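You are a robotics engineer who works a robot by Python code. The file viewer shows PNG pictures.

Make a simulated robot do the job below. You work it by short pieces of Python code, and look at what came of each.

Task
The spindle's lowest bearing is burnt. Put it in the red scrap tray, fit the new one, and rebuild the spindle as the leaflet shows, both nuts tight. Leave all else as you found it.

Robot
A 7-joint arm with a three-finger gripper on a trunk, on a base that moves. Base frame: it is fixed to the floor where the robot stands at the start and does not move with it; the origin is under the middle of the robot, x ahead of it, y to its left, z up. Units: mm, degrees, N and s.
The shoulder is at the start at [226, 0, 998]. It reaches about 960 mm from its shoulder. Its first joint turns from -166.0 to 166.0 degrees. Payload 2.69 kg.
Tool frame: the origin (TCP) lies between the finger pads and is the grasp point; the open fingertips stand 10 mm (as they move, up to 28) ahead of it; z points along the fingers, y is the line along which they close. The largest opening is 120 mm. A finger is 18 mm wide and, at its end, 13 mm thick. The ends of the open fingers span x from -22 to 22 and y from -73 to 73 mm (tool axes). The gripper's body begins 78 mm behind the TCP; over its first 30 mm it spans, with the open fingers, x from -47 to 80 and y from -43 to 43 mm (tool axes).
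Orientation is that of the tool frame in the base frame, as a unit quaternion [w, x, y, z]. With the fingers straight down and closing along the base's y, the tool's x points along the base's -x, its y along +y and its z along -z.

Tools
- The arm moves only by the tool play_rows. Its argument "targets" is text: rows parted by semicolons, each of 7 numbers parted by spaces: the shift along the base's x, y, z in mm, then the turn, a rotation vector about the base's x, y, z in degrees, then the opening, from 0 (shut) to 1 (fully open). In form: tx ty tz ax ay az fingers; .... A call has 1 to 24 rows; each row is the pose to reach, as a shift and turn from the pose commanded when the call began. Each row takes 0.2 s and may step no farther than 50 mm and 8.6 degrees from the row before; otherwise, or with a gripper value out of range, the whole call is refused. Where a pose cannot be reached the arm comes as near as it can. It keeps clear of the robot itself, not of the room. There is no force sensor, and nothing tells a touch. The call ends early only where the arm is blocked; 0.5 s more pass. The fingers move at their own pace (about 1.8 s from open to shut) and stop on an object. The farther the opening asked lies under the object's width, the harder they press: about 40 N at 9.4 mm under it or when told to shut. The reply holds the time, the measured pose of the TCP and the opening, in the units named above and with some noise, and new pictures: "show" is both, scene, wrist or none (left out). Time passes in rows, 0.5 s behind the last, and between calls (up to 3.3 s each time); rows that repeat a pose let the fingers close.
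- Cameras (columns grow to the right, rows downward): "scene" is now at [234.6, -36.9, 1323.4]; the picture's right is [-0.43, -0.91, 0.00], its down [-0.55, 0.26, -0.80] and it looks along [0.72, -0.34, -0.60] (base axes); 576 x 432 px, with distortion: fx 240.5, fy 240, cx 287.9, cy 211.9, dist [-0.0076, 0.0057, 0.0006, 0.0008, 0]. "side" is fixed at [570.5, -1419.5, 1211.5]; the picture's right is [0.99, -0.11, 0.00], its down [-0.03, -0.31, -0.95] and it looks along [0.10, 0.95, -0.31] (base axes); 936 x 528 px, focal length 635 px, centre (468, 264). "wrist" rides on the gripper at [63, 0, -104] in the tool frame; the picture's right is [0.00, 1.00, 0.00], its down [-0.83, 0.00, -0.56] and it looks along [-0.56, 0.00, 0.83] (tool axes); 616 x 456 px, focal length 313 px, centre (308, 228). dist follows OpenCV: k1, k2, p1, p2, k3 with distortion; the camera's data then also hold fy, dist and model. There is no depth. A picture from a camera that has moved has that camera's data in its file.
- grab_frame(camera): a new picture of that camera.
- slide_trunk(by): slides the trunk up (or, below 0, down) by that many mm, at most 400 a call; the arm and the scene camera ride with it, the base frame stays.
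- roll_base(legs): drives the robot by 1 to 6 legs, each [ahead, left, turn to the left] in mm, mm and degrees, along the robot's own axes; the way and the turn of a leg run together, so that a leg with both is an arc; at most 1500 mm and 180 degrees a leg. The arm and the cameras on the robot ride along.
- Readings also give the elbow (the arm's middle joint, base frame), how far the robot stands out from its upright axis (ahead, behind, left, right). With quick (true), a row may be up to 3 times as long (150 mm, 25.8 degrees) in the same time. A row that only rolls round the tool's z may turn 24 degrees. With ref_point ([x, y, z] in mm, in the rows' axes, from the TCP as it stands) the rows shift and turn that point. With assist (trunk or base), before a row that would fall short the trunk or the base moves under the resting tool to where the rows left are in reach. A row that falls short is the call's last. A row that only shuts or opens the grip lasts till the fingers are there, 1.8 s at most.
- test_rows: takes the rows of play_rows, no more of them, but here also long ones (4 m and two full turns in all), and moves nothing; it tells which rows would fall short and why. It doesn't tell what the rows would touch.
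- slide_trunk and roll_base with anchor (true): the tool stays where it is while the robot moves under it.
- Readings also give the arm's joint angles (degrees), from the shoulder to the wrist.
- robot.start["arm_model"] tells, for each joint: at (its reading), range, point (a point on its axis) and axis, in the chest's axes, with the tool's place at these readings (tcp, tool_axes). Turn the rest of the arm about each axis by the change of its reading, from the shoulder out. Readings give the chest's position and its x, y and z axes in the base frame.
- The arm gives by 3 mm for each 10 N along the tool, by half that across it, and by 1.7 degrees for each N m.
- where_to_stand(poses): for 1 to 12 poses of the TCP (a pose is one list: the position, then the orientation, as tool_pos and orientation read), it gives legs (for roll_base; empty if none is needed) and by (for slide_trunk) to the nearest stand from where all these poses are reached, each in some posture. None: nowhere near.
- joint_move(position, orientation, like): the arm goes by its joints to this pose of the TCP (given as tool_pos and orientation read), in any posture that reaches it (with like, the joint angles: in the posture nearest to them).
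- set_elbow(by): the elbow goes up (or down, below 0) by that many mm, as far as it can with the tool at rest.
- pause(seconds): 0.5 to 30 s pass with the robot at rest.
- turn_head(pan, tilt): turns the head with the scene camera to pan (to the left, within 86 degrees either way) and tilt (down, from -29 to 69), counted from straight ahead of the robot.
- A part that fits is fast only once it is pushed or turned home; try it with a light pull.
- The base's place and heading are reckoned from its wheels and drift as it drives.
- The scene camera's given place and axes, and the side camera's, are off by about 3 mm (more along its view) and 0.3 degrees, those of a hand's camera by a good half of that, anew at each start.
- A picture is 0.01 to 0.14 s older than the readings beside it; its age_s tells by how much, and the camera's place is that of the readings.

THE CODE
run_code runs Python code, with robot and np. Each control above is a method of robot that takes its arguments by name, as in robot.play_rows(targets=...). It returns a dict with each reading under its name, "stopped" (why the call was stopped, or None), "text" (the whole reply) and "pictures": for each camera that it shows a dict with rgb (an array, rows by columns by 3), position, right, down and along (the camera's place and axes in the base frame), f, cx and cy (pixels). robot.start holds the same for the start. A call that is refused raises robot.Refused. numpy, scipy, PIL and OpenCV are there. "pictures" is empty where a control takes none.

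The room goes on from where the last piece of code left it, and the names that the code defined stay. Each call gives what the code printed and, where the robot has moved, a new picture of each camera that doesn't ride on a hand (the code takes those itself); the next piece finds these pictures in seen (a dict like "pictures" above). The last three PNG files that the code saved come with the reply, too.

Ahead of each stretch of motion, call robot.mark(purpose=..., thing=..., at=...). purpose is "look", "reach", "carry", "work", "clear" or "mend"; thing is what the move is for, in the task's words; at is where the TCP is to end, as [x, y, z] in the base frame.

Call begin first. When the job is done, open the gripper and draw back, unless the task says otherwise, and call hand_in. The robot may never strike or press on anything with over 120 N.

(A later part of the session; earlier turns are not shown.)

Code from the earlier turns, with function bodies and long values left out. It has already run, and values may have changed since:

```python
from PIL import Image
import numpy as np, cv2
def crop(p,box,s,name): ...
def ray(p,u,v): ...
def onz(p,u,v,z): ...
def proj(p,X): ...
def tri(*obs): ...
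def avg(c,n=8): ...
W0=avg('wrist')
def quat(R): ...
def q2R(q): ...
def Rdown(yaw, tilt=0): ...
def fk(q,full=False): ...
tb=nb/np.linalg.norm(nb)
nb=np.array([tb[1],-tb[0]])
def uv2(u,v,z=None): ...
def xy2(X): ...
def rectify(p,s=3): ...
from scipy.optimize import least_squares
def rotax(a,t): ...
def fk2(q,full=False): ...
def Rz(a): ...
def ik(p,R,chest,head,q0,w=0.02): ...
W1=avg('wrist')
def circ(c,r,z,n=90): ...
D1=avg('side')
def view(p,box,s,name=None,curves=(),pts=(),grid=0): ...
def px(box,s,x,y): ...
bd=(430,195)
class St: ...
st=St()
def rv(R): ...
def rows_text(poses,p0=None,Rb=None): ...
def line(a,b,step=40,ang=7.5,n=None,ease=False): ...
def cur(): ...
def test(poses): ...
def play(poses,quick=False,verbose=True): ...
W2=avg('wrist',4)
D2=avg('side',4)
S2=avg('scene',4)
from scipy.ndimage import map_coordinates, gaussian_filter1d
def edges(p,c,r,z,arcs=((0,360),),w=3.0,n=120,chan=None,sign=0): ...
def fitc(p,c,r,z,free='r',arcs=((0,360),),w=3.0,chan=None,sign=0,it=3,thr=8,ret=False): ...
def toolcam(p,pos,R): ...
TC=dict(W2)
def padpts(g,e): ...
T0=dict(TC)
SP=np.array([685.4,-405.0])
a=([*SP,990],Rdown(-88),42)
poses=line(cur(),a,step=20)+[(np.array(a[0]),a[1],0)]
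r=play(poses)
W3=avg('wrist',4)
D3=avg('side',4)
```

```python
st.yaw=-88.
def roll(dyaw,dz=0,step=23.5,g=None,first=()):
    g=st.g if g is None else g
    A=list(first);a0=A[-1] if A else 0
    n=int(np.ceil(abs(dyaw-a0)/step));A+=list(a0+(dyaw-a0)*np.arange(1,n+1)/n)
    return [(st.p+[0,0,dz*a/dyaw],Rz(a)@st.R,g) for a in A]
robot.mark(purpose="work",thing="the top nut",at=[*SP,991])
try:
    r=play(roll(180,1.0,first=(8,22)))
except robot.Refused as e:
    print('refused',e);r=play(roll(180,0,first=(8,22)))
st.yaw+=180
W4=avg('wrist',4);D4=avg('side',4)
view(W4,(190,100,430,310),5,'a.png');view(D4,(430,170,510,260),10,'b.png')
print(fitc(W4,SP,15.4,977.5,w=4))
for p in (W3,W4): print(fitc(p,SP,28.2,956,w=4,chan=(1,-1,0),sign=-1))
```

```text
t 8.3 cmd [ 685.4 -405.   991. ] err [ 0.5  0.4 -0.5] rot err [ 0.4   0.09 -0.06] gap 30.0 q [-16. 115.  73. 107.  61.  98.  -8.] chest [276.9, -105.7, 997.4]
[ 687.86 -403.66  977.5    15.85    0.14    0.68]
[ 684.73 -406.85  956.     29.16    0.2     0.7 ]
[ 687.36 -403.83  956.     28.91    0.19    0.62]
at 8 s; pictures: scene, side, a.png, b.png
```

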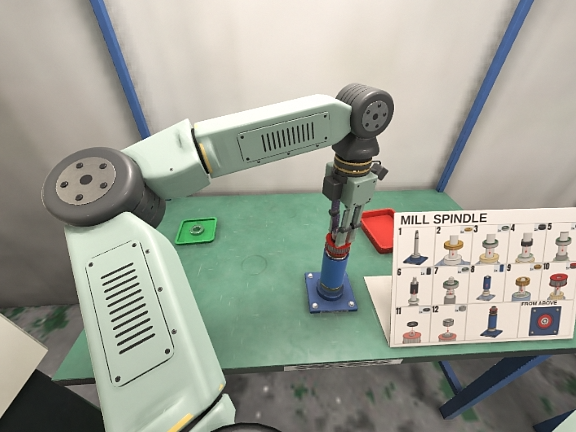

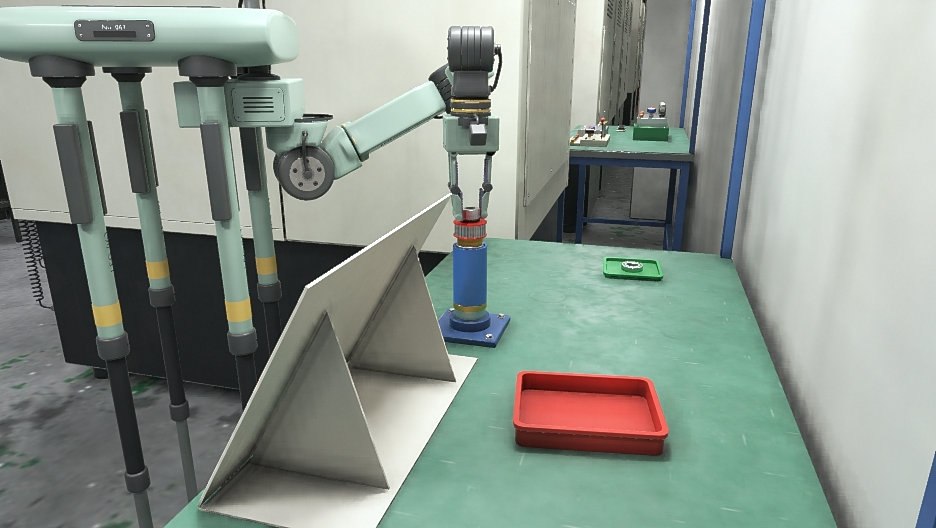

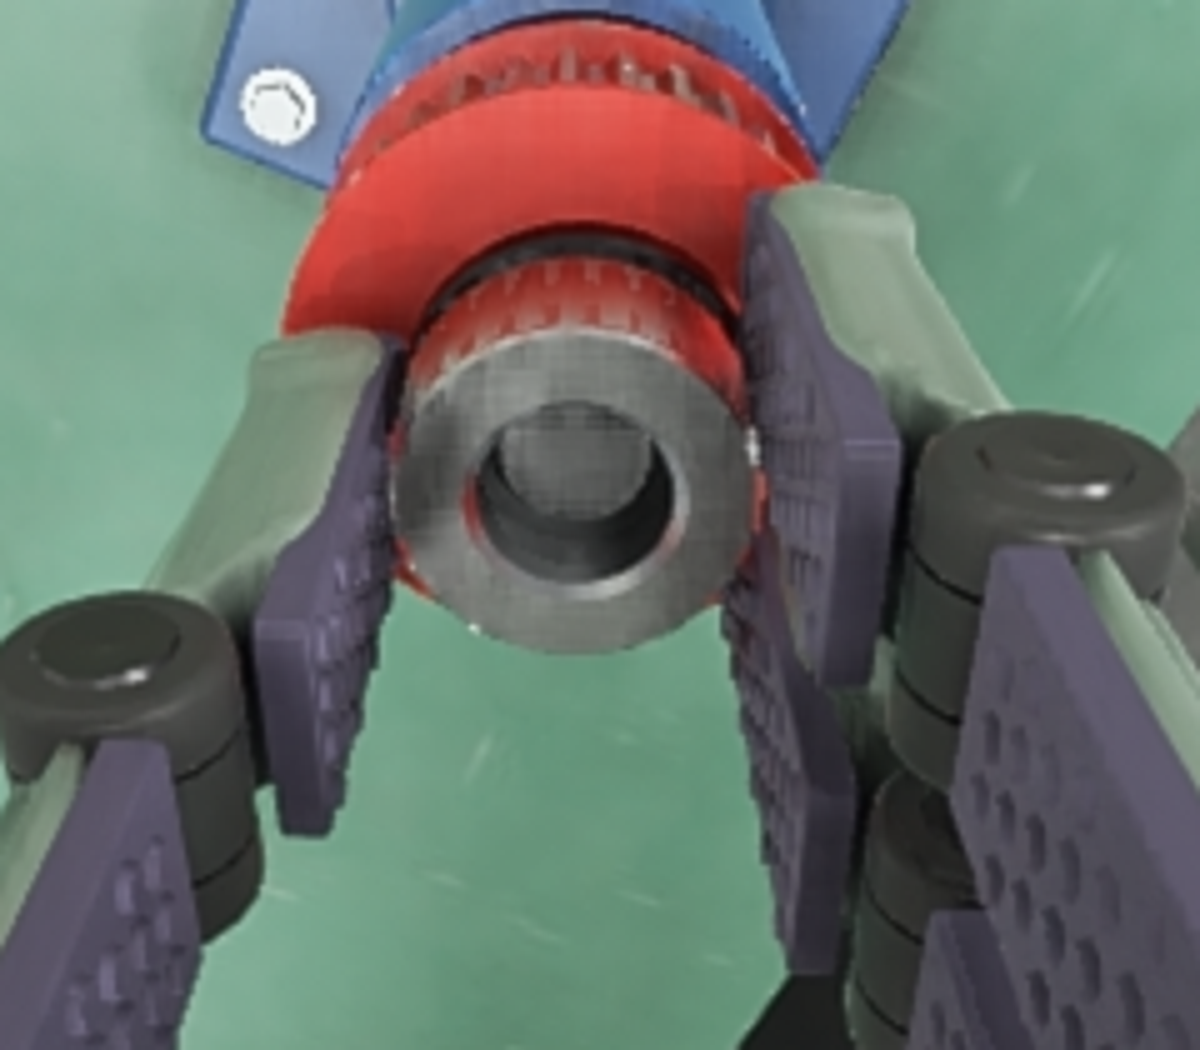

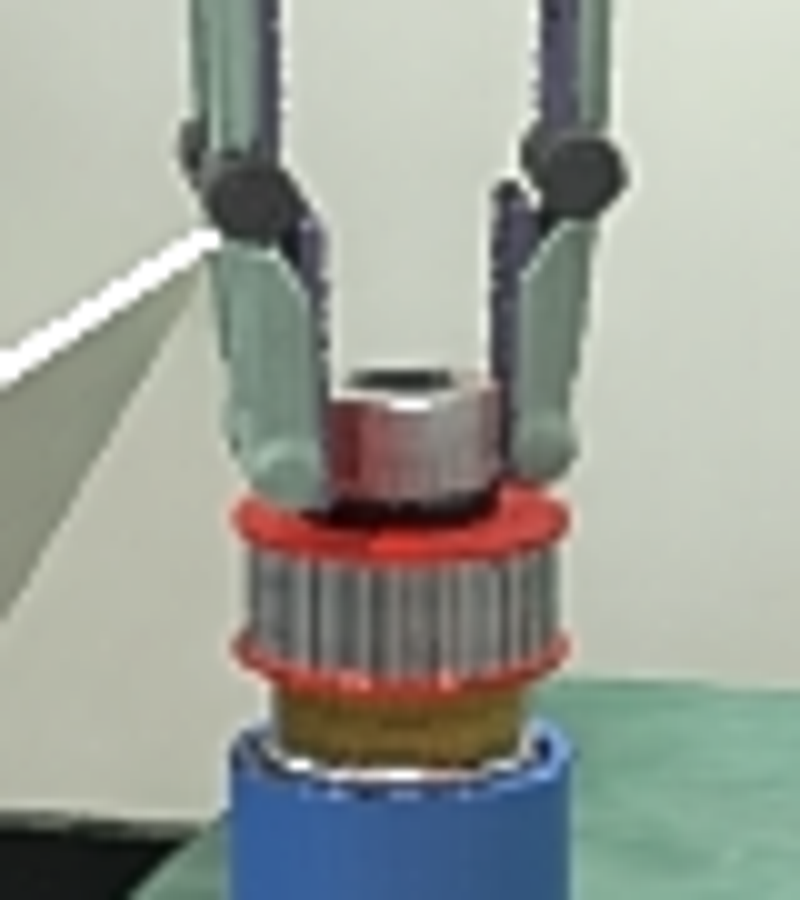

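```python
SP=np.array([685.7,-405.0]);st_target=np.array([*SP,993.0])
ps=roll(156,2.0);ps=[(np.array([*(st.p[:2]+(SP-st.p[:2])*(i+1)/len(ps)),p[2]]),R,g) for i,(p,R,g) in enumerate(ps)]
r=play(ps);st.yaw+=156
W5=avg('wrist',4);D5=avg('side',4)
view(W5,(190,100,430,310),5,'a.png')
def side_by_side(ims,name):
    w=sum(i.width for i in ims);h=max(i.height for i in ims);o=Image.new('RGB',(w,h));x=0
    for i in ims: o.paste(i,(x,0));x+=i.width
    o.save(name)
side_by_side([view(d,(448,195,492,250),10) for d in (D3,D4,D5)],'b.png')
def gray(p): return p['rgb'].astype(np.float32).mean(2)
def shift(pa,pb,box):
    a=gray(pa)[box[1]:box[3],box[0]:box[2]];m=6
    b=gray(pb)[box[1]-m:box[3]+m,box[0]-m:box[2]+m]
    a=cv2.resize(a,None,fx=10,fy=10,interpolation=cv2.INTER_CUBIC);b=cv2.resize(b,None,fx=10,fy=10,interpolation=cv2.INTER_CUBIC)
    c=cv2.matchTemplate(b,a,cv2.TM_CCOEFF_NORMED);y,x=np.unravel_index(c.argmax(),c.shape);return x/10-m,y/10-m,round(float(c.max()),2)
print(shift(D3,D4,(466,203,474,213)),shift(D3,D5,(466,203,474,213)))
print(fitc(W5,SP,15.4,978.8,w=4),fitc(W5,SP,28.2,956,w=4,chan=(1,-1,0),sign=-1))
```

```text
t 10.2 cmd [ 685.7 -405.   993. ] err [-0.5 -0.2 -1. ] rot err [0.03 0.16 0.24] gap 30.0 q [ -17.  118.   74.  107.   59.   96. -164.] chest [277.0, -106.0, 997.8]
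(np.float64(1.2000000000000002), np.float64(-0.20000000000000018), 0.89) (np.float64(-0.5999999999999996), np.float64(-0.5), 0.81)
[ 684.13 -404.83  978.8    15.41    0.11    0.87] [ 684.42 -404.51  956.     28.58    0.1     0.84]
at 10 s; pictures: scene, side, a.png, b.png
```

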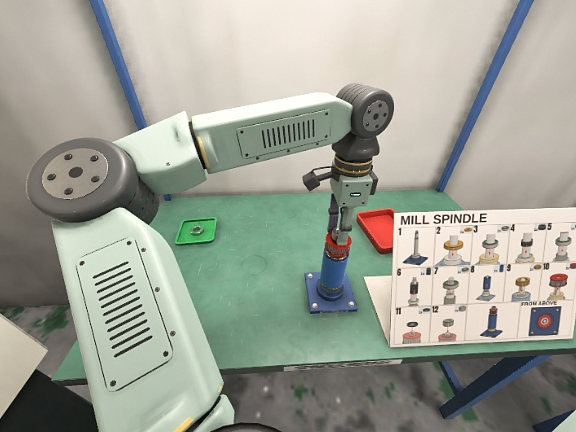

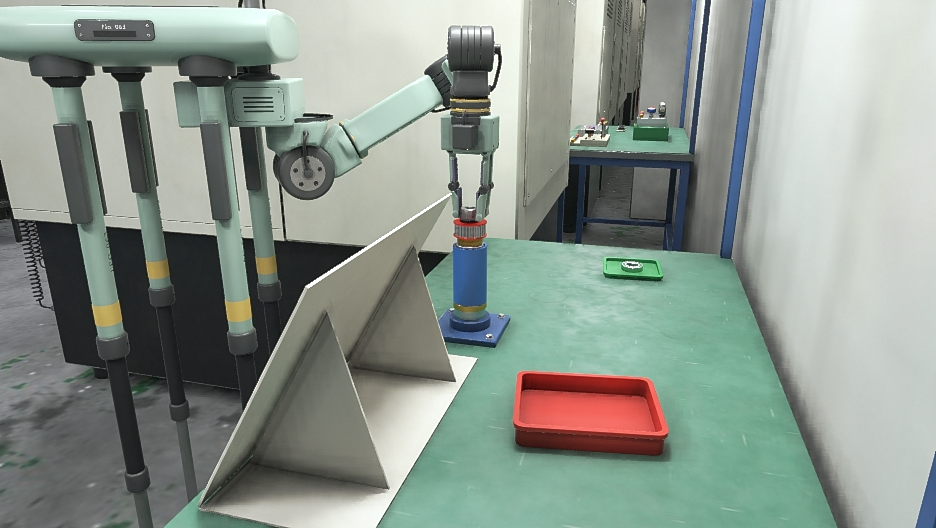

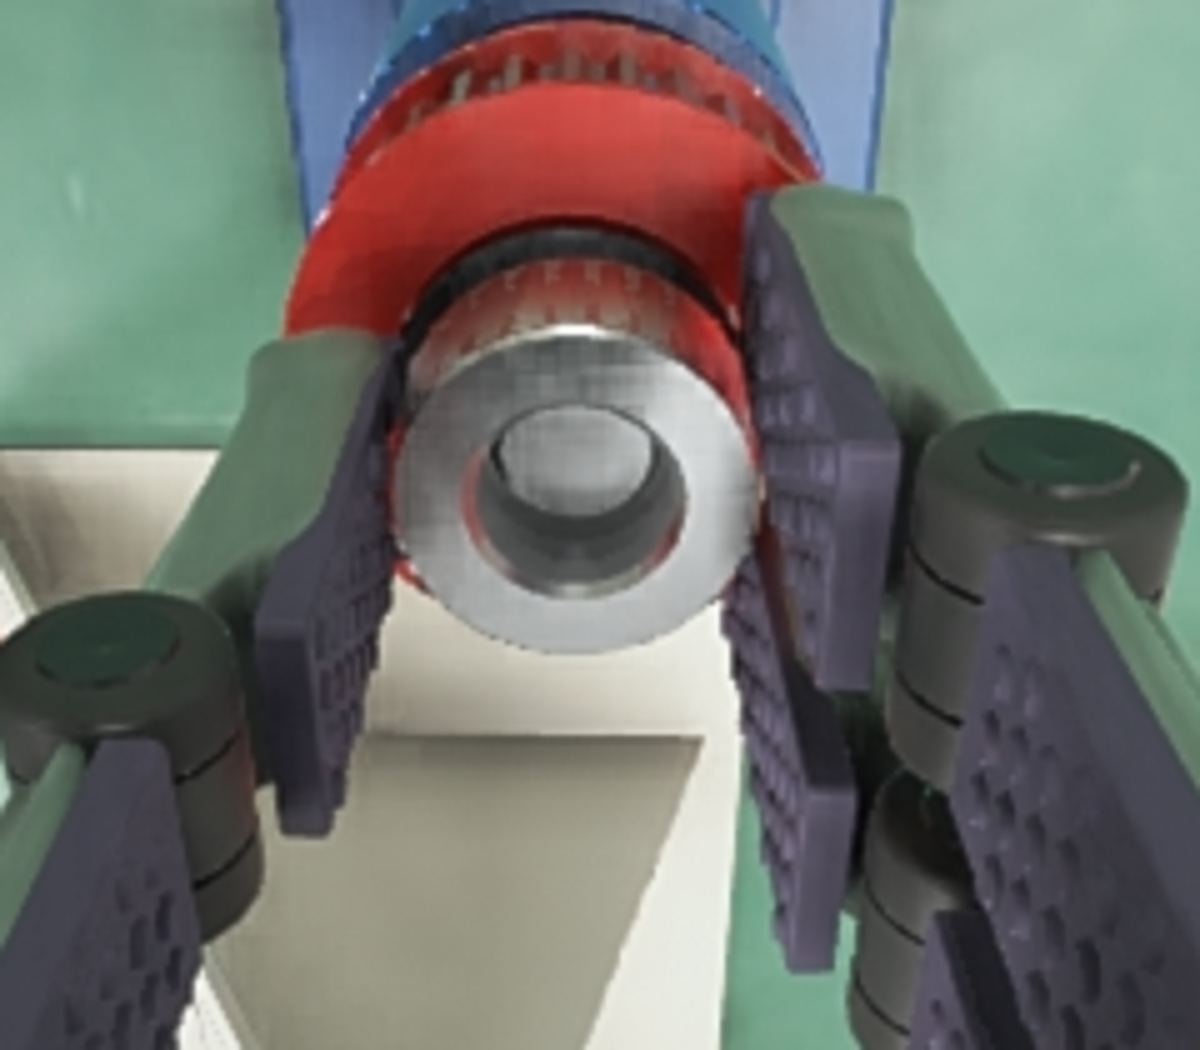

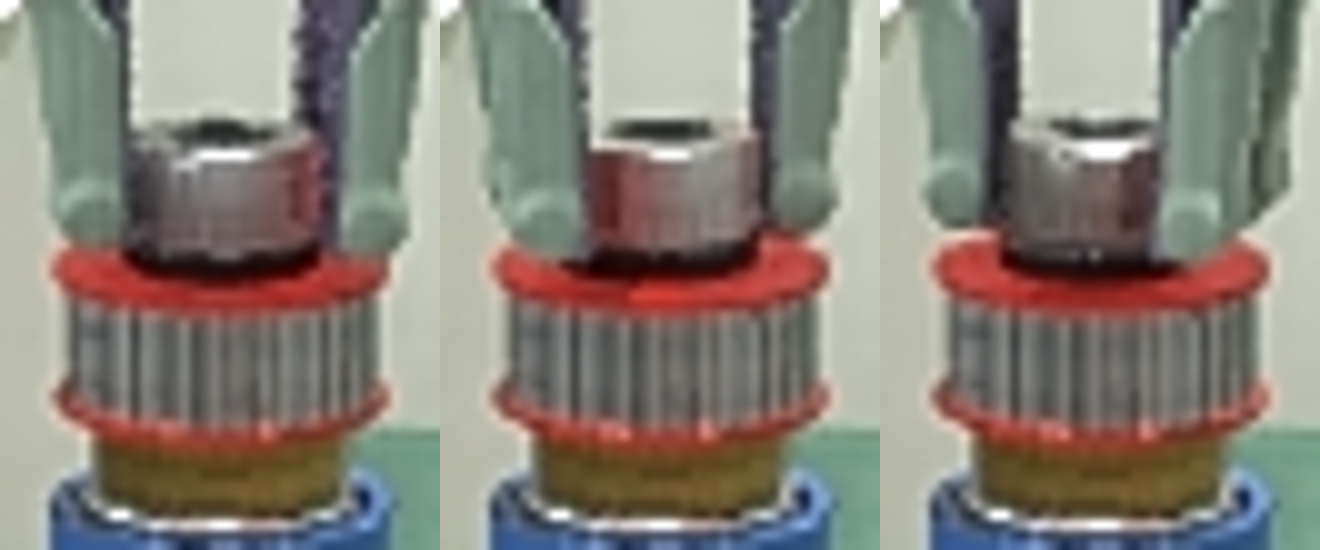

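```python
def hold(g): return [(st.p.copy(),st.R.copy(),g)]
def seq(*parts):
    # parts: functions producing pose lists from a running state
    sv=cur();out=[]
    for f in parts:
        ps=f();out+=ps;st.p,st.R,st.g=np.array(ps[-1][0],float),ps[-1][1],ps[-1][2]
    st.p,st.R,st.g=sv
    return out
def regrip(dyaw,z,gopen):
    r=play(seq(lambda:hold(gopen),lambda:roll(dyaw,z-st.p[2]),lambda:hold(0)));st.yaw+=dyaw;return r
def stroke(dyaw,dz,first=(12,)):
    r=play(roll(dyaw,dz,first=[np.sign(dyaw)*f for f in first]));st.yaw+=dyaw;return r
robot.mark(purpose="work",thing="the top nut",at=[*SP,995.4])
regrip(-336,991.4,41)
Da=avg('side',3);Wa=avg('wrist',2)
r=stroke(336,4.0)
Db=avg('side',3);Wb=avg('wrist',2)
print('body shift vs end of stroke 1',shift(D5,Db,(445,100,498,152)))
side_by_side([view(d,(448,195,492,250),10) for d in (D3,Da,Db)],'b.png');side_by_side([view(w,(250,130,360,240),5) for w in (Wa,Wb)],'a.png')
```

```text
t 14.9 cmd [ 685.7 -405.   991.4] err [-0.6 -0.9 -0.9] rot err [-0.    0.16 -0.06] gap 30.3 q [-13. 107.  67. 107.  66. 106. 168.] chest [276.8, -105.9, 997.3]
t 18.4 cmd [ 685.7 -405.   995.4] err [-0.8 -0.2 -2.4] rot err [-0.1   0.35 -0.02] gap 30.2 q [ -16.  117.   74.  107.   59.   96. -164.] chest [277.2, -106.2, 997.5]
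body shift vs end of stroke 1 (np.float64(0.5), np.float64(-0.9000000000000004), 0.93)
at 18 s; pictures: scene, side, b.png, a.png
```

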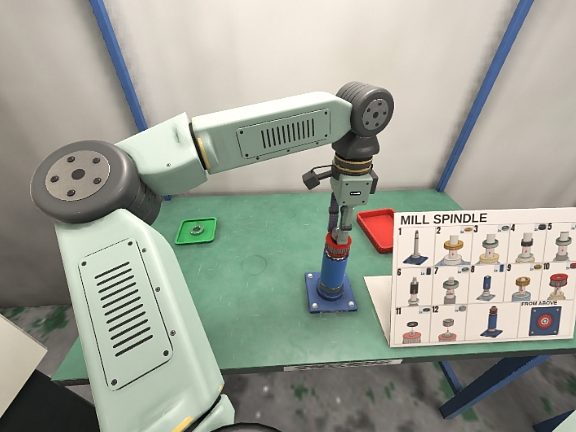

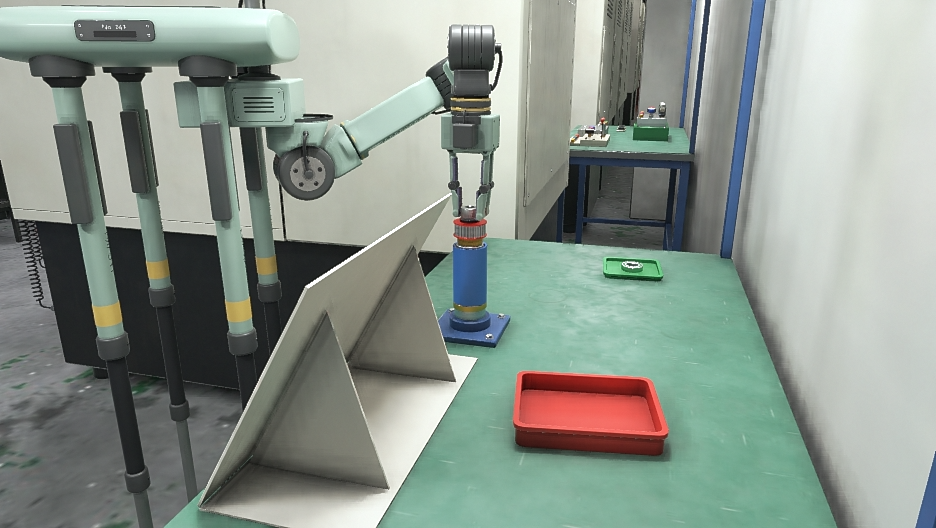

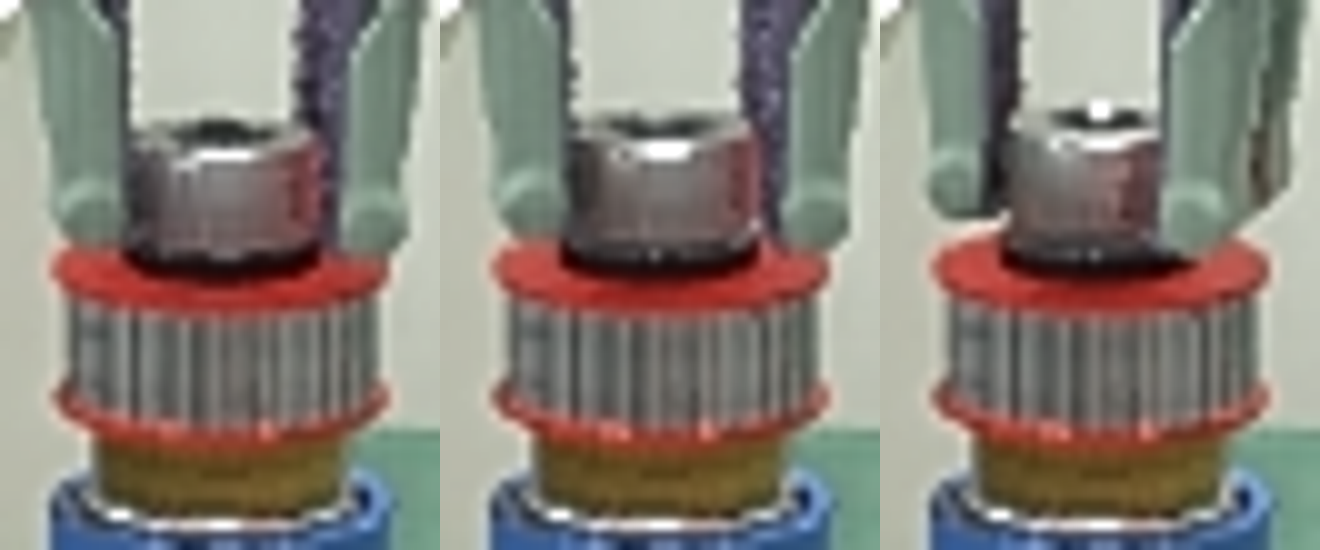

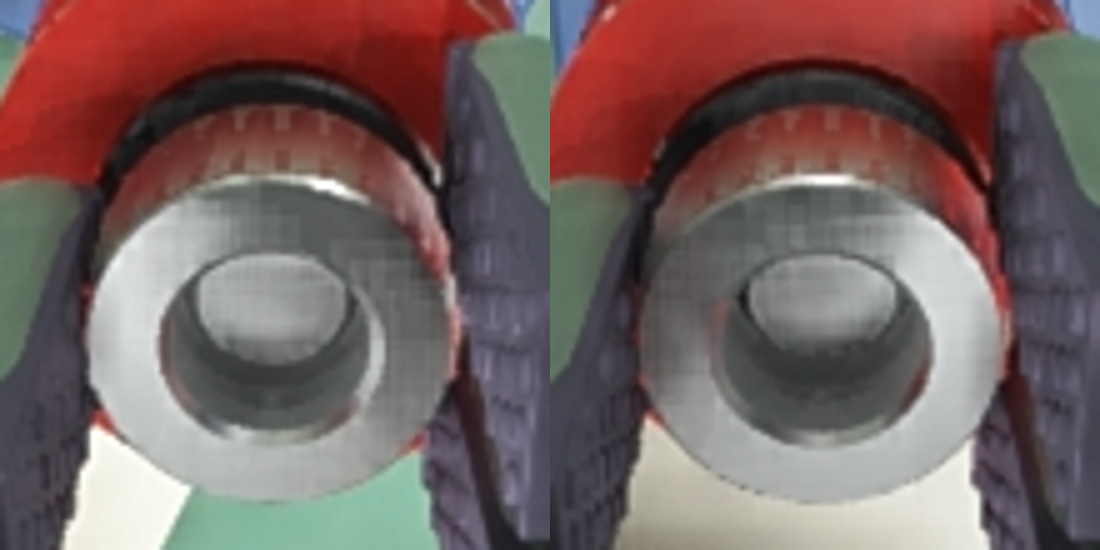

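```python
nst=2;Dprev=Db
for k in range(3):
    robot.mark(purpose="work",thing="the top nut",at=[*SP,990+1.4*nst+4])
    regrip(-336,990+1.4*nst,41)
    r=stroke(336,4.0);nst+=1
    Db=avg('side',3);sh=shift(Dprev,Db,(445,100,498,152));Dprev=Db
    ez=r['tool_pos'][2]-st.p[2];print('stroke',nst,'ez',ez,sh)
    if ez>-1.3 or sh[1]<-1.6: break
Wb=avg('wrist',2)
side_by_side([view(d,(448,190,492,250),10) for d in (D3,Db)],'b.png');side_by_side([view(w,(250,130,360,240),5) for w in (Wa,Wb)],'a.png')
```

```text
t 23.1 cmd [ 685.7 -405.   992.8] err [-0.6  0.3  0. ] rot err [ 0.08  0.24 -0.38] gap 30.2 q [-12. 106.  67. 107.  67. 106. 168.] chest [278.2, -107.1, 999.4]
t 26.5 cmd [ 685.7 -405.   996.8] err [ 0.3 -0.4 -3.8] rot err [-0.1   0.35 -0.27] gap 30.2 q [ -17.  118.   74.  106.   58.   95. -163.] chest [277.8, -107.0, 999.2]
stroke 3 ez -3.7999999999999545 (np.float64(-0.09999999999999964), np.float64(-0.9000000000000004), 0.93)
t 31.3 cmd [ 685.7 -405.   994.2] err [-0.7 -0.1  0.1] rot err [ 0.24  0.25 -0.38] gap 30.2 q [-11. 104.  65. 106.  68. 109. 166.] chest [277.0, -107.7, 999.7]
t 34.8 cmd [ 685.7 -405.   998.2] err [-0.7 -0.2 -2.3] rot err [-0.1   0.35 -0.27] gap 30.2 q [ -16.  117.   73.  106.   59.   97. -163.] chest [277.0, -106.9, 998.6]
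stroke 4 ez -2.300000000000068 (np.float64(0.0), np.float64(-1.4000000000000004), 0.89)
t 39.5 cmd [ 685.7 -405.   995.6] err [-0.5 -0.3  0. ] rot err [-0.09  0.4  -0.38] gap 30.2 q [-12. 106.  66. 106.  66. 107. 167.] chest [276.9, -106.7, 999.0]
t 43.1 cmd [ 685.7 -405.   999.6] err [ 1.6 -0.9  0. ] rot err [-0.25 -0.03  0.24] gap 30.2 q [ -17.  118.   74.  106.   58.   96. -163.] chest [277.6, -106.2, 998.3]
stroke 5 ez 0.0 (np.float64(0.5999999999999996), np.float64(-2.1), 0.95)
at 43 s; pictures: scene, side, b.png, a.png
```

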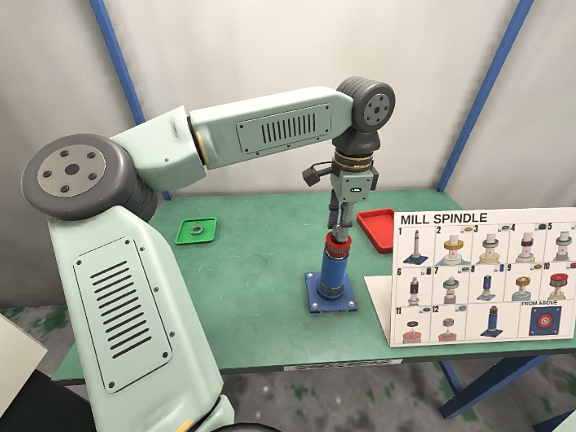

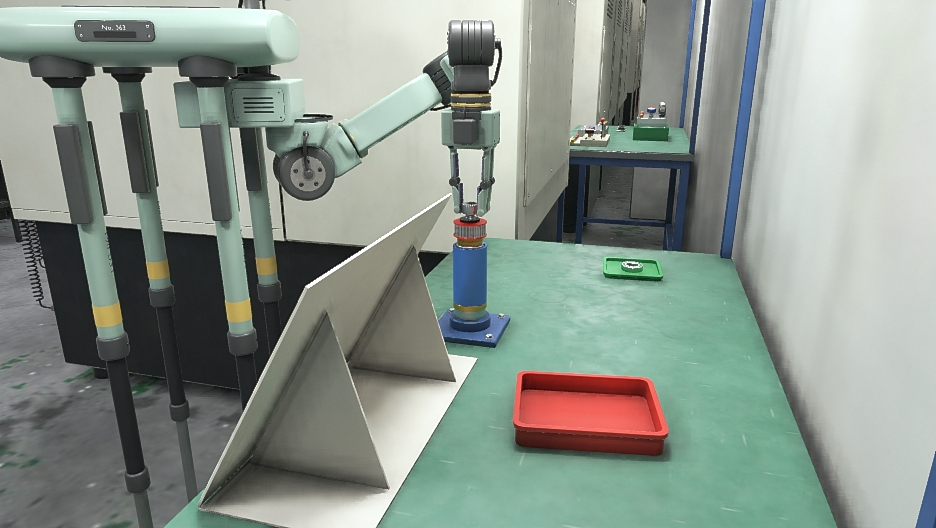

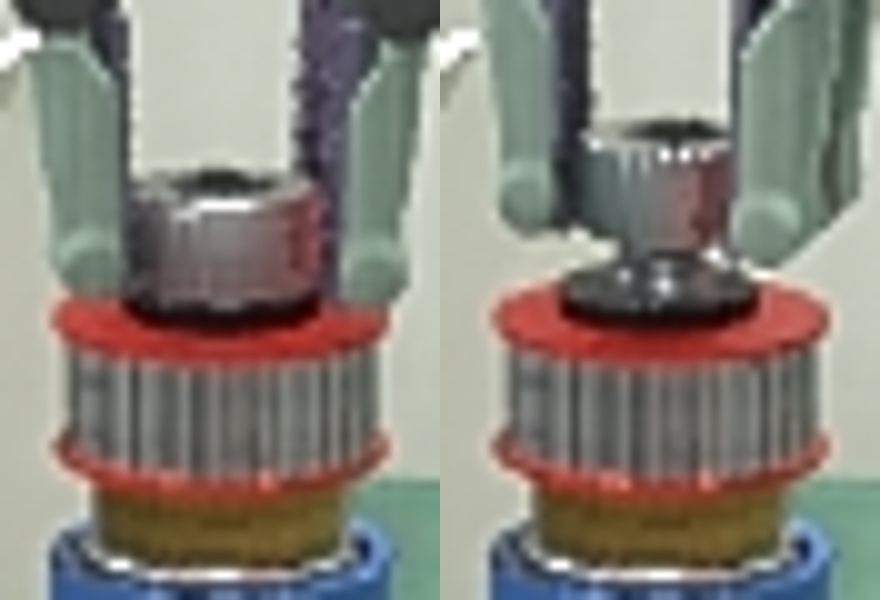

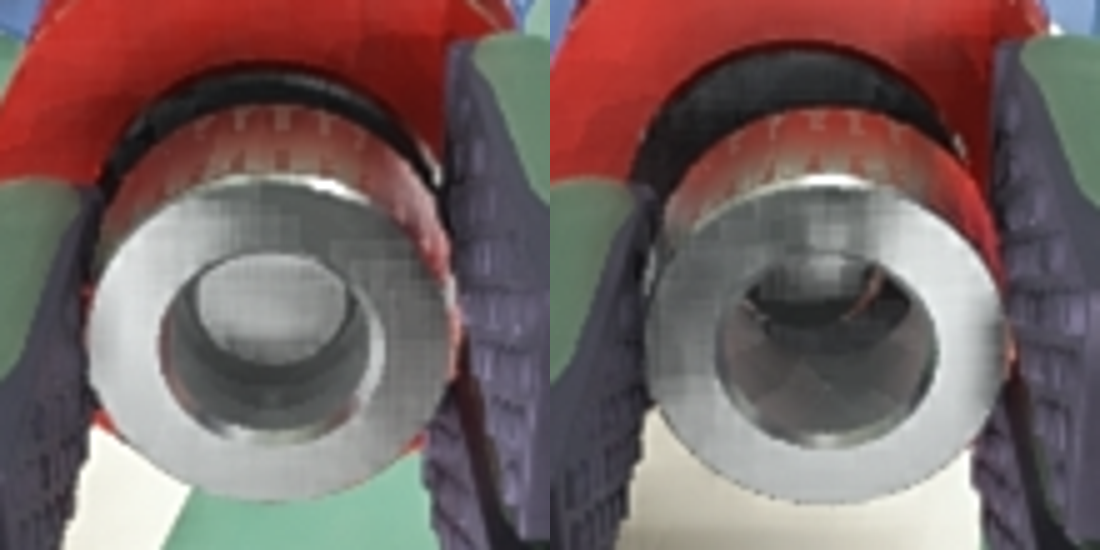

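```python
print(st.yaw,rv(st.R@Rdown(st.yaw).T));st.tilt=0.
# bench height from the plate's foot in the side picture
for z in (761,763,765): print(z,onz(D1,*px(bd,7,457,1066),z),onz(D1,*px(bd,7,457,1030),z+10), 'corner model',SP+60*nb-60*tb)
# stereo on the bench texture between wrist pictures
def topview(p,z,x0,y0,w,h,s=2):
    a,b=np.meshgrid(np.arange(0,w,1/s),np.arange(0,h,1/s))
    X=np.stack([x0+a,y0+h-b,np.full(a.shape,float(z))],-1)
    uv=proj(p,X.reshape(-1,3)).reshape(*a.shape,2).astype(np.float32)-.5
    return cv2.remap(p['rgb'],uv[...,0],uv[...,1],cv2.INTER_CUBIC)
side_by_side([Image.fromarray(topview(p,763,590,-500,200,200)) for p in (W1,W2,W4)],'a.png')
def mkpath(pts,rad=60,yaw=None,tilt=None,g=None,rotwin=(0,1),gwin=(0,1),vmax=225,acc=450,vend=40,vstart=None,slow0=0,slow1=0,vslow=70,wmax=41,start=None):
    p0,y0,t0,g0=(st.p,st.yaw,st.tilt,st.g) if start is None else start
    yaw=y0 if yaw is None else yaw;tilt=t0 if tilt is None else tilt;g=g0 if g is None else g
    Pn=[np.array(p0,float)]+[np.array(p,float) for p in pts]
    rad=[rad]*(len(Pn)-2) if np.isscalar(rad) else rad
    C=[Pn[0]]
    for i in range(1,len(Pn)-1):
        a,b,c=Pn[i-1],Pn[i],Pn[i+1];ri=rad[i-1];ri=(ri,ri) if np.isscalar(ri) else ri
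        la=np.linalg.norm(C[-1]-b);lc=np.linalg.norm(c-b)
        A=b+(a-b)/np.linalg.norm(a-b)*min(ri[0],la);B=b+(c-b)/lc*min(ri[1],lc*(1 if i==len(Pn)-2 else .55))
        for t in np.linspace(0,1,30): C.append((1-t)**2*A+2*t*(1-t)*b+t*t*B)
    C.append(Pn[-1]);C=np.array(C);s=np.r_[0,np.cumsum(np.linalg.norm(np.diff(C,axis=0),axis=1))];L=s[-1]
    S=np.linspace(0,L,600);X=np.stack([np.interp(S,s,C[:,k]) for k in range(3)],1)
    def win(w):
        a=w[0] if w[0]>1 else w[0]*L; b=(L+w[1]) if w[1]<0 else (w[1] if w[1]>1 else w[1]*L)
        return np.clip((S-a)/(b-a),0,1)
    fr=win(rotwin);fg=win(gwin);ds=S[1]
    v=np.full(len(S),float(vmax));v[S<slow0]=vslow;v[S>L-slow1]=vslow
    dang=np.hypot(yaw-y0,tilt-t0)*np.gradient(fr,S);v=np.minimum(v,wmax/np.maximum(dang,1e-9))
    v[0]=min(v[0],vend if vstart is None else vstart);v[-1]=min(v[-1],vend)
    for i in range(1,len(S)): v[i]=min(v[i],np.sqrt(v[i-1]**2+2*acc*ds))
    for i in range(len(S)-2,-1,-1): v[i]=min(v[i],np.sqrt(v[i+1]**2+2*acc*ds))
    T=np.r_[0,np.cumsum(ds/((v[1:]+v[:-1])/2))];n=int(np.ceil(T[-1]/.2));tt=np.arange(1,n+1)/n*T[-1]
    out=[]
    for t in tt:
        f=np.interp(t,T,fr);out.append((np.array([np.interp(t,T,X[:,k]) for k in range(3)]),Rdown(y0+(yaw-y0)*f,t0+(tilt-t0)*f),g0+(g-g0)*np.interp(t,T,fg)))
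    return out,yaw,tilt
def go(pts,extra=(),dry=False,**kw):
    ps,y,t=mkpath(pts,**kw)
    ps=ps+[(ps[-1][0],ps[-1][1],g) for g in extra]
    if dry:
        print(len(ps),'rows');test(ps[:24] if len(ps)<=24 else ps[::-1][::2][::-1]);return ps
    r=play(ps);st.yaw,st.tilt=y,t;return r
spot=dict(topnut=uv2(700,200),washer=uv2(790,200),pulley=uv2(980,115),brass=uv2(885,200),housing=uv2(980,10),A=uv2(885,10),sleeve=uv2(885,105),B=uv2(790,105),spacer=uv2(790,10))
print(spot)
s=spot['topnut']
ps=go([[*SP,1040],[*s,1000],[*s,793]],rad=[(25,50),120],yaw=190,rotwin=(20,-30),slow1=15,dry=True)
print(np.array([p[0] for p in ps]))
```

```text
248.0 [0. 0. 0.]
761 [ 717.31 -480.13  761.  ] [ 716.94 -481.75  771.  ] corner model [ 719.04 -483.03]
763 [ 716.66 -484.3   763.  ] [ 716.27 -486.    773.  ] corner model [ 719.04 -483.03]
765 [ 716.01 -488.47  765.  ] [ 715.61 -490.26  775.  ] corner model [ 719.04 -483.03]
{'topnut': array([724.13, -75.08]), 'washer': array([ 807.66, -108.59]), 'pulley': array([ 952.33, -258.24]), 'brass': array([ 895.82, -143.97]), 'housing': array([ 913.23, -355.69]), 'A': array([ 825.06, -320.31]), 'sleeve': array([ 860.44, -232.14]), 'B': array([ 772.28, -196.76]), 'spacer': array([ 736.9 , -284.93])}
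14 rows
every row is in reach
[[ 685.71 -404.94 1016.58]
 [ 688.68 -379.38 1034.94]
 [ 693.86 -334.96 1031.51]
 [ 699.02 -290.62 1026.13]
 [ 704.19 -246.29 1020.76]
 [ 709.35 -201.95 1015.38]
 [ 714.45 -158.18 1006.89]
 [ 719.06 -118.59  986.63]
 [ 722.36  -90.28  952.35]
 [ 723.89  -77.13  909.61]
 [ 724.13  -75.08  864.75]
 [ 724.13  -75.08  826.55]
 [ 724.13  -75.08  805.98]
 [ 724.13  -75.08  793.  ]]
at 43 s; pictures: scene, side, a.png
```

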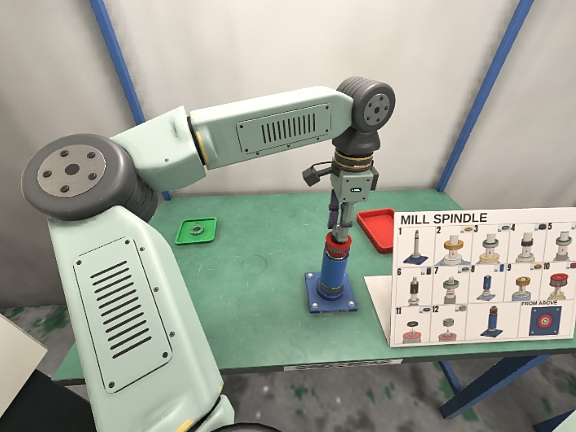

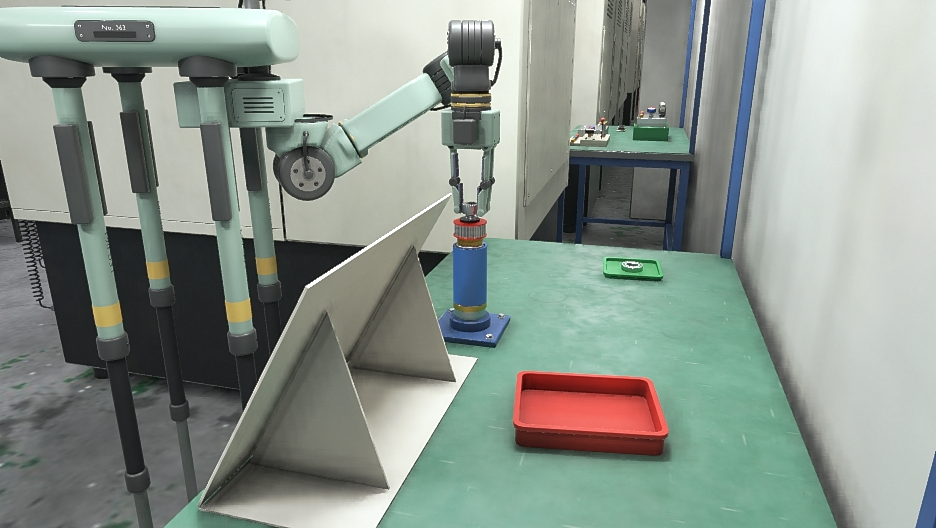

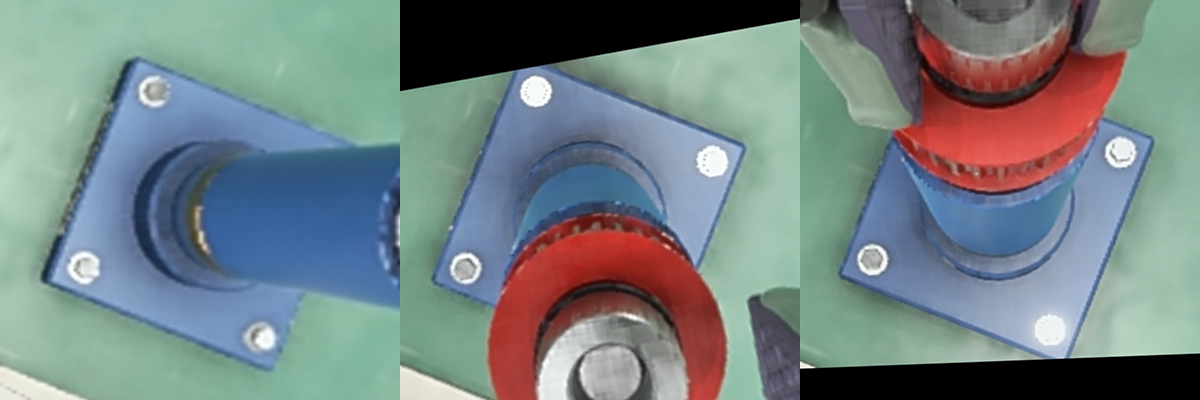

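```python
s=spot['topnut'];placed={}
robot.mark(purpose="carry",thing="the top nut",at=[*s,792.5])
r=go([[*SP,1040],[*s,1000],[*s,792.5]],rad=[(25,50),120],yaw=190,rotwin=(20,-30),slow1=15)
Wn=avg('wrist',3);Dn=avg('side',3)
u=proj(Dn,[*s,780])
view(Wn,(190,100,430,310),4,'a.png');view(Dn,(u[0]-30,u[1]-35,u[0]+30,u[1]+20),12,'b.png',pts=[[*s,763]])
```

```text
t 46.5 cmd [724.13 -75.08 792.5 ] err [ 0.77  0.38 -1.9 ] rot err [-0.13  0.22  0.21] gap 30.2 q [-72.  95.  87. 133.  84.  88. -71.] chest [278.0, -107.3, 998.8]
at 46 s; pictures: scene, side, a.png, b.png
```

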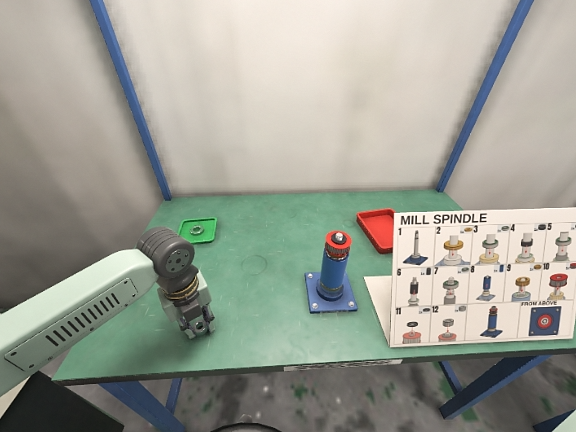

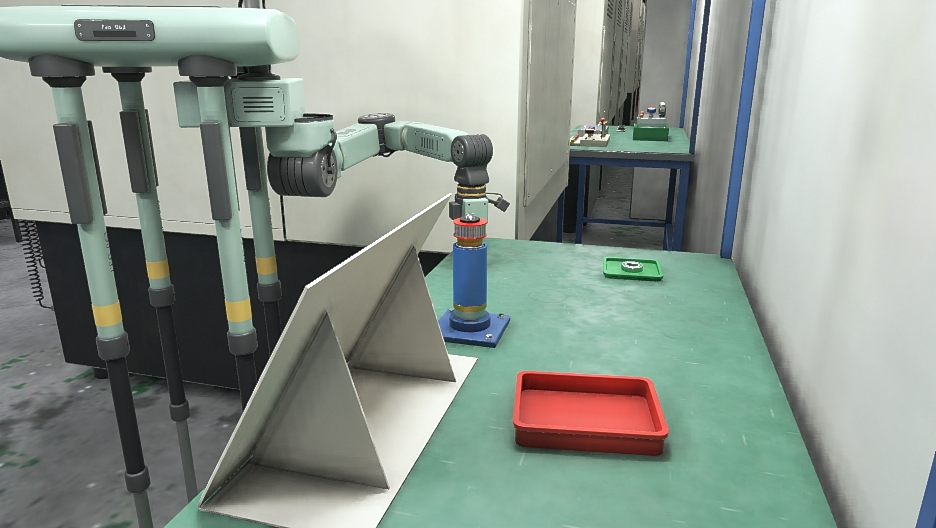

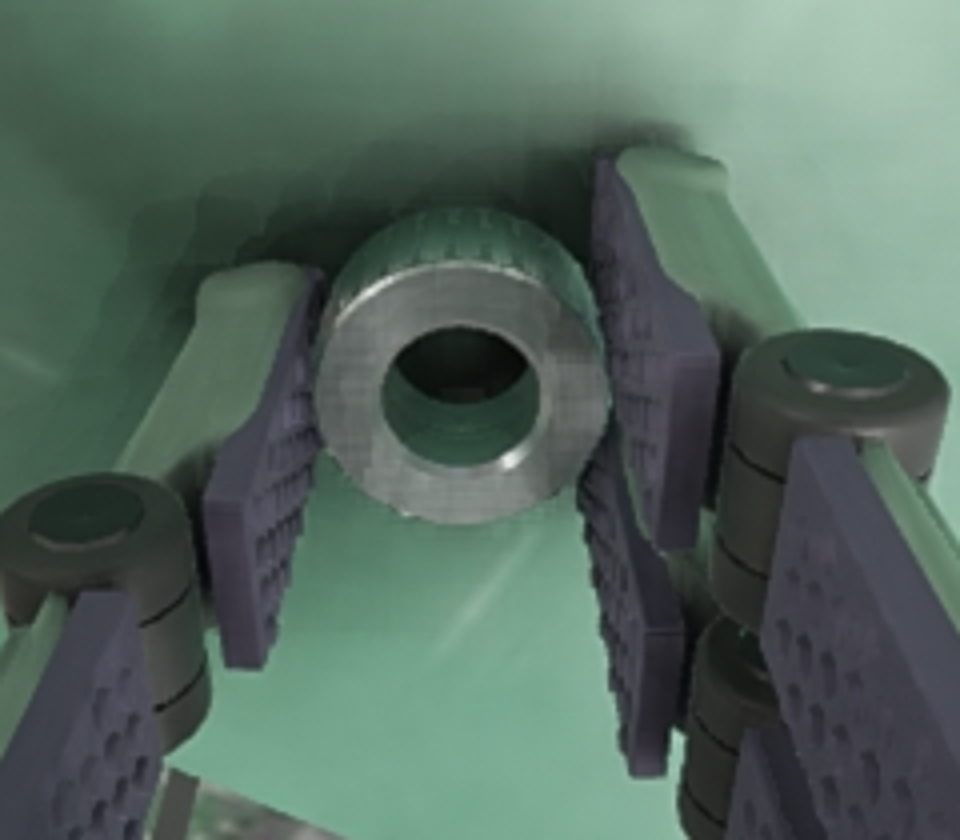

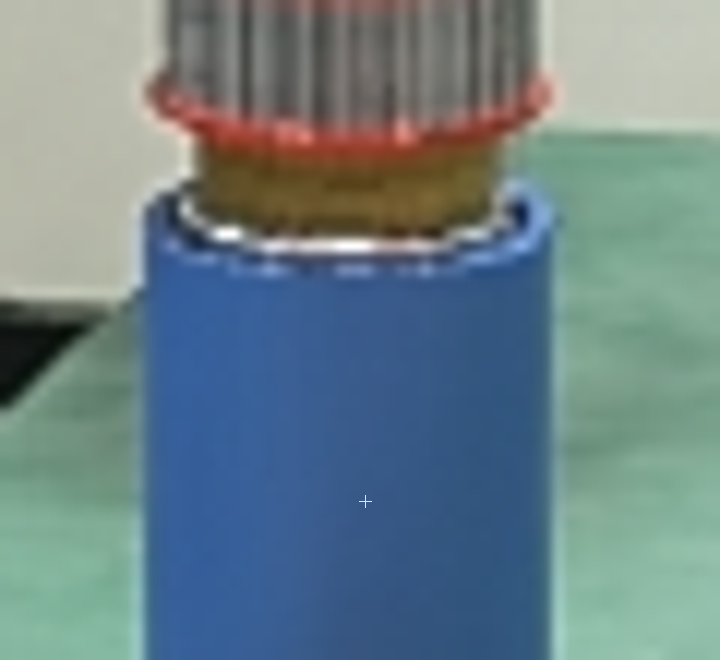

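```python
robot.mark(purpose="clear",thing="the top nut",at=list(st.p))
r=play(hold(42));placed['topnut']=cur()
Wm=avg('wrist',3)
side_by_side([view(w,(250,130,360,245),6) for w in (Wn,Wm)],'a.png')
print(shift(Wn,Wm,(280,170,332,232)))
print(Wn['position'],Wm['position'])
```

```text
t 47.0 cmd [724.13 -75.08 792.5 ] err [ 0.87  0.48 -1.9 ] rot err [-0.13  0.22  0.21] gap 41.5 q [-72.  95.  87. 133.  84.  89. -71.] chest [278.0, -107.3, 998.8]
(np.float64(-0.09999999999999964), np.float64(-3.2), 0.9)
[785.8 -62.8 896. ] [785.9 -62.8 896. ]
at 47 s; pictures: scene, side, a.png
```

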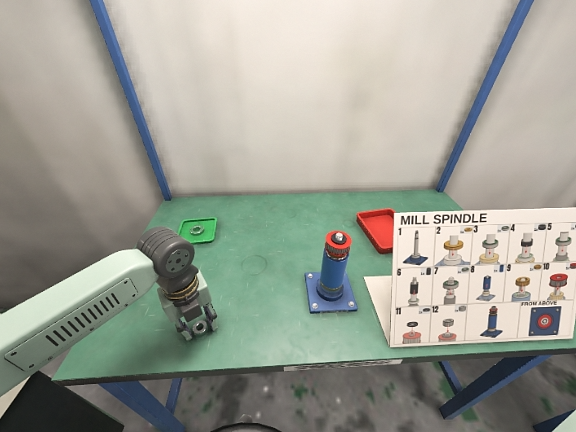

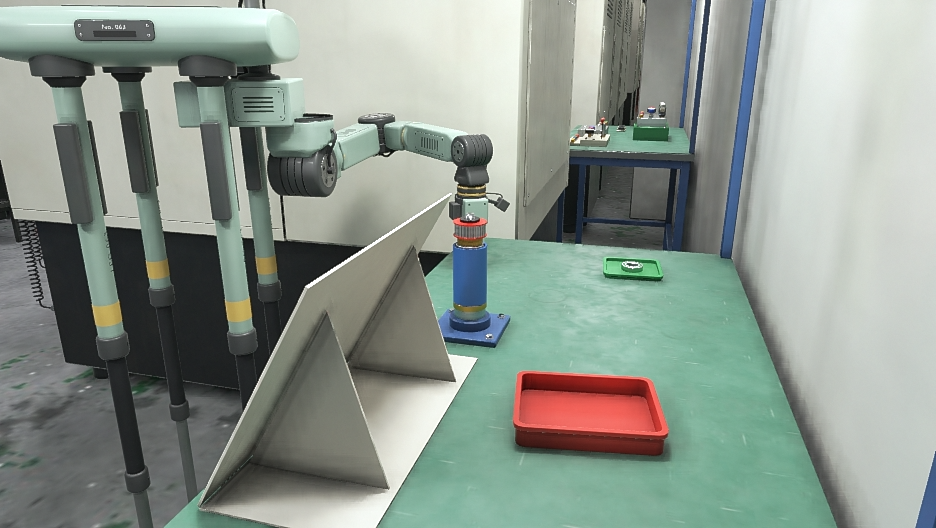

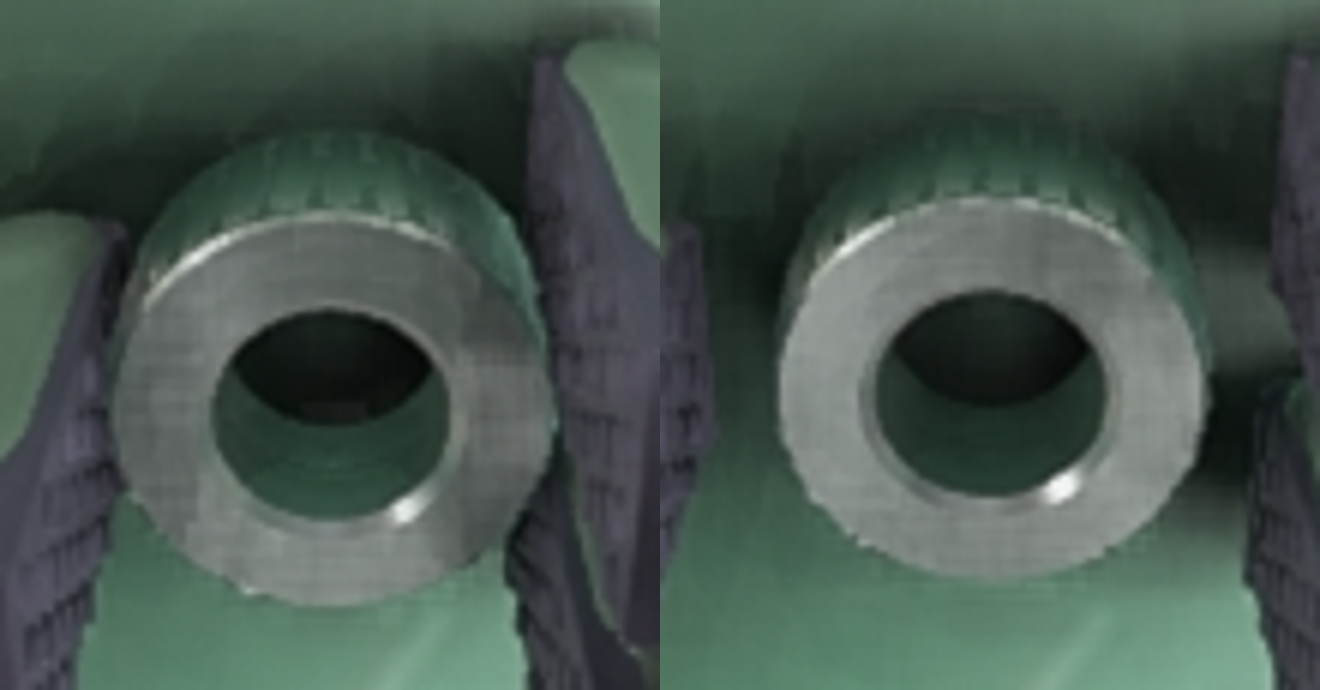

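```python
ZT=760.
CAL=[('W2',W2,np.array([686.3,-406.2,1025]),Rdown(-80))]
def snap(name,n=3):
    w=avg('wrist',n);d=avg('side',n);CAL.append((name,w,st.p.copy(),st.R.copy()));return w,d
s=spot['topnut']
robot.mark(purpose="reach",thing="the washer",at=[*SP,984.5])
r=go([[*s,1000],[*SP,1045],[*SP,984.5]],rad=[(150,120),(60,30)],yaw=110,g=44,rotwin=(40,-35),slow1=20)
W6,D6=snap('washer_pre')
view(W6,(190,100,430,310),4,'a.png');view(D6,(440,185,500,250),14,'b.png')
```

```text
t 50.4 cmd [ 685.7 -405.   984.5] err [ 0.3 -0.6  0. ] rot err [-0.13 -0.19  0.04] gap 42.8 q [-15. 113.  72. 107.  63.  99. -28.] chest [277.3, -107.2, 997.6]
at 50 s; pictures: scene, side, a.png, b.png
```

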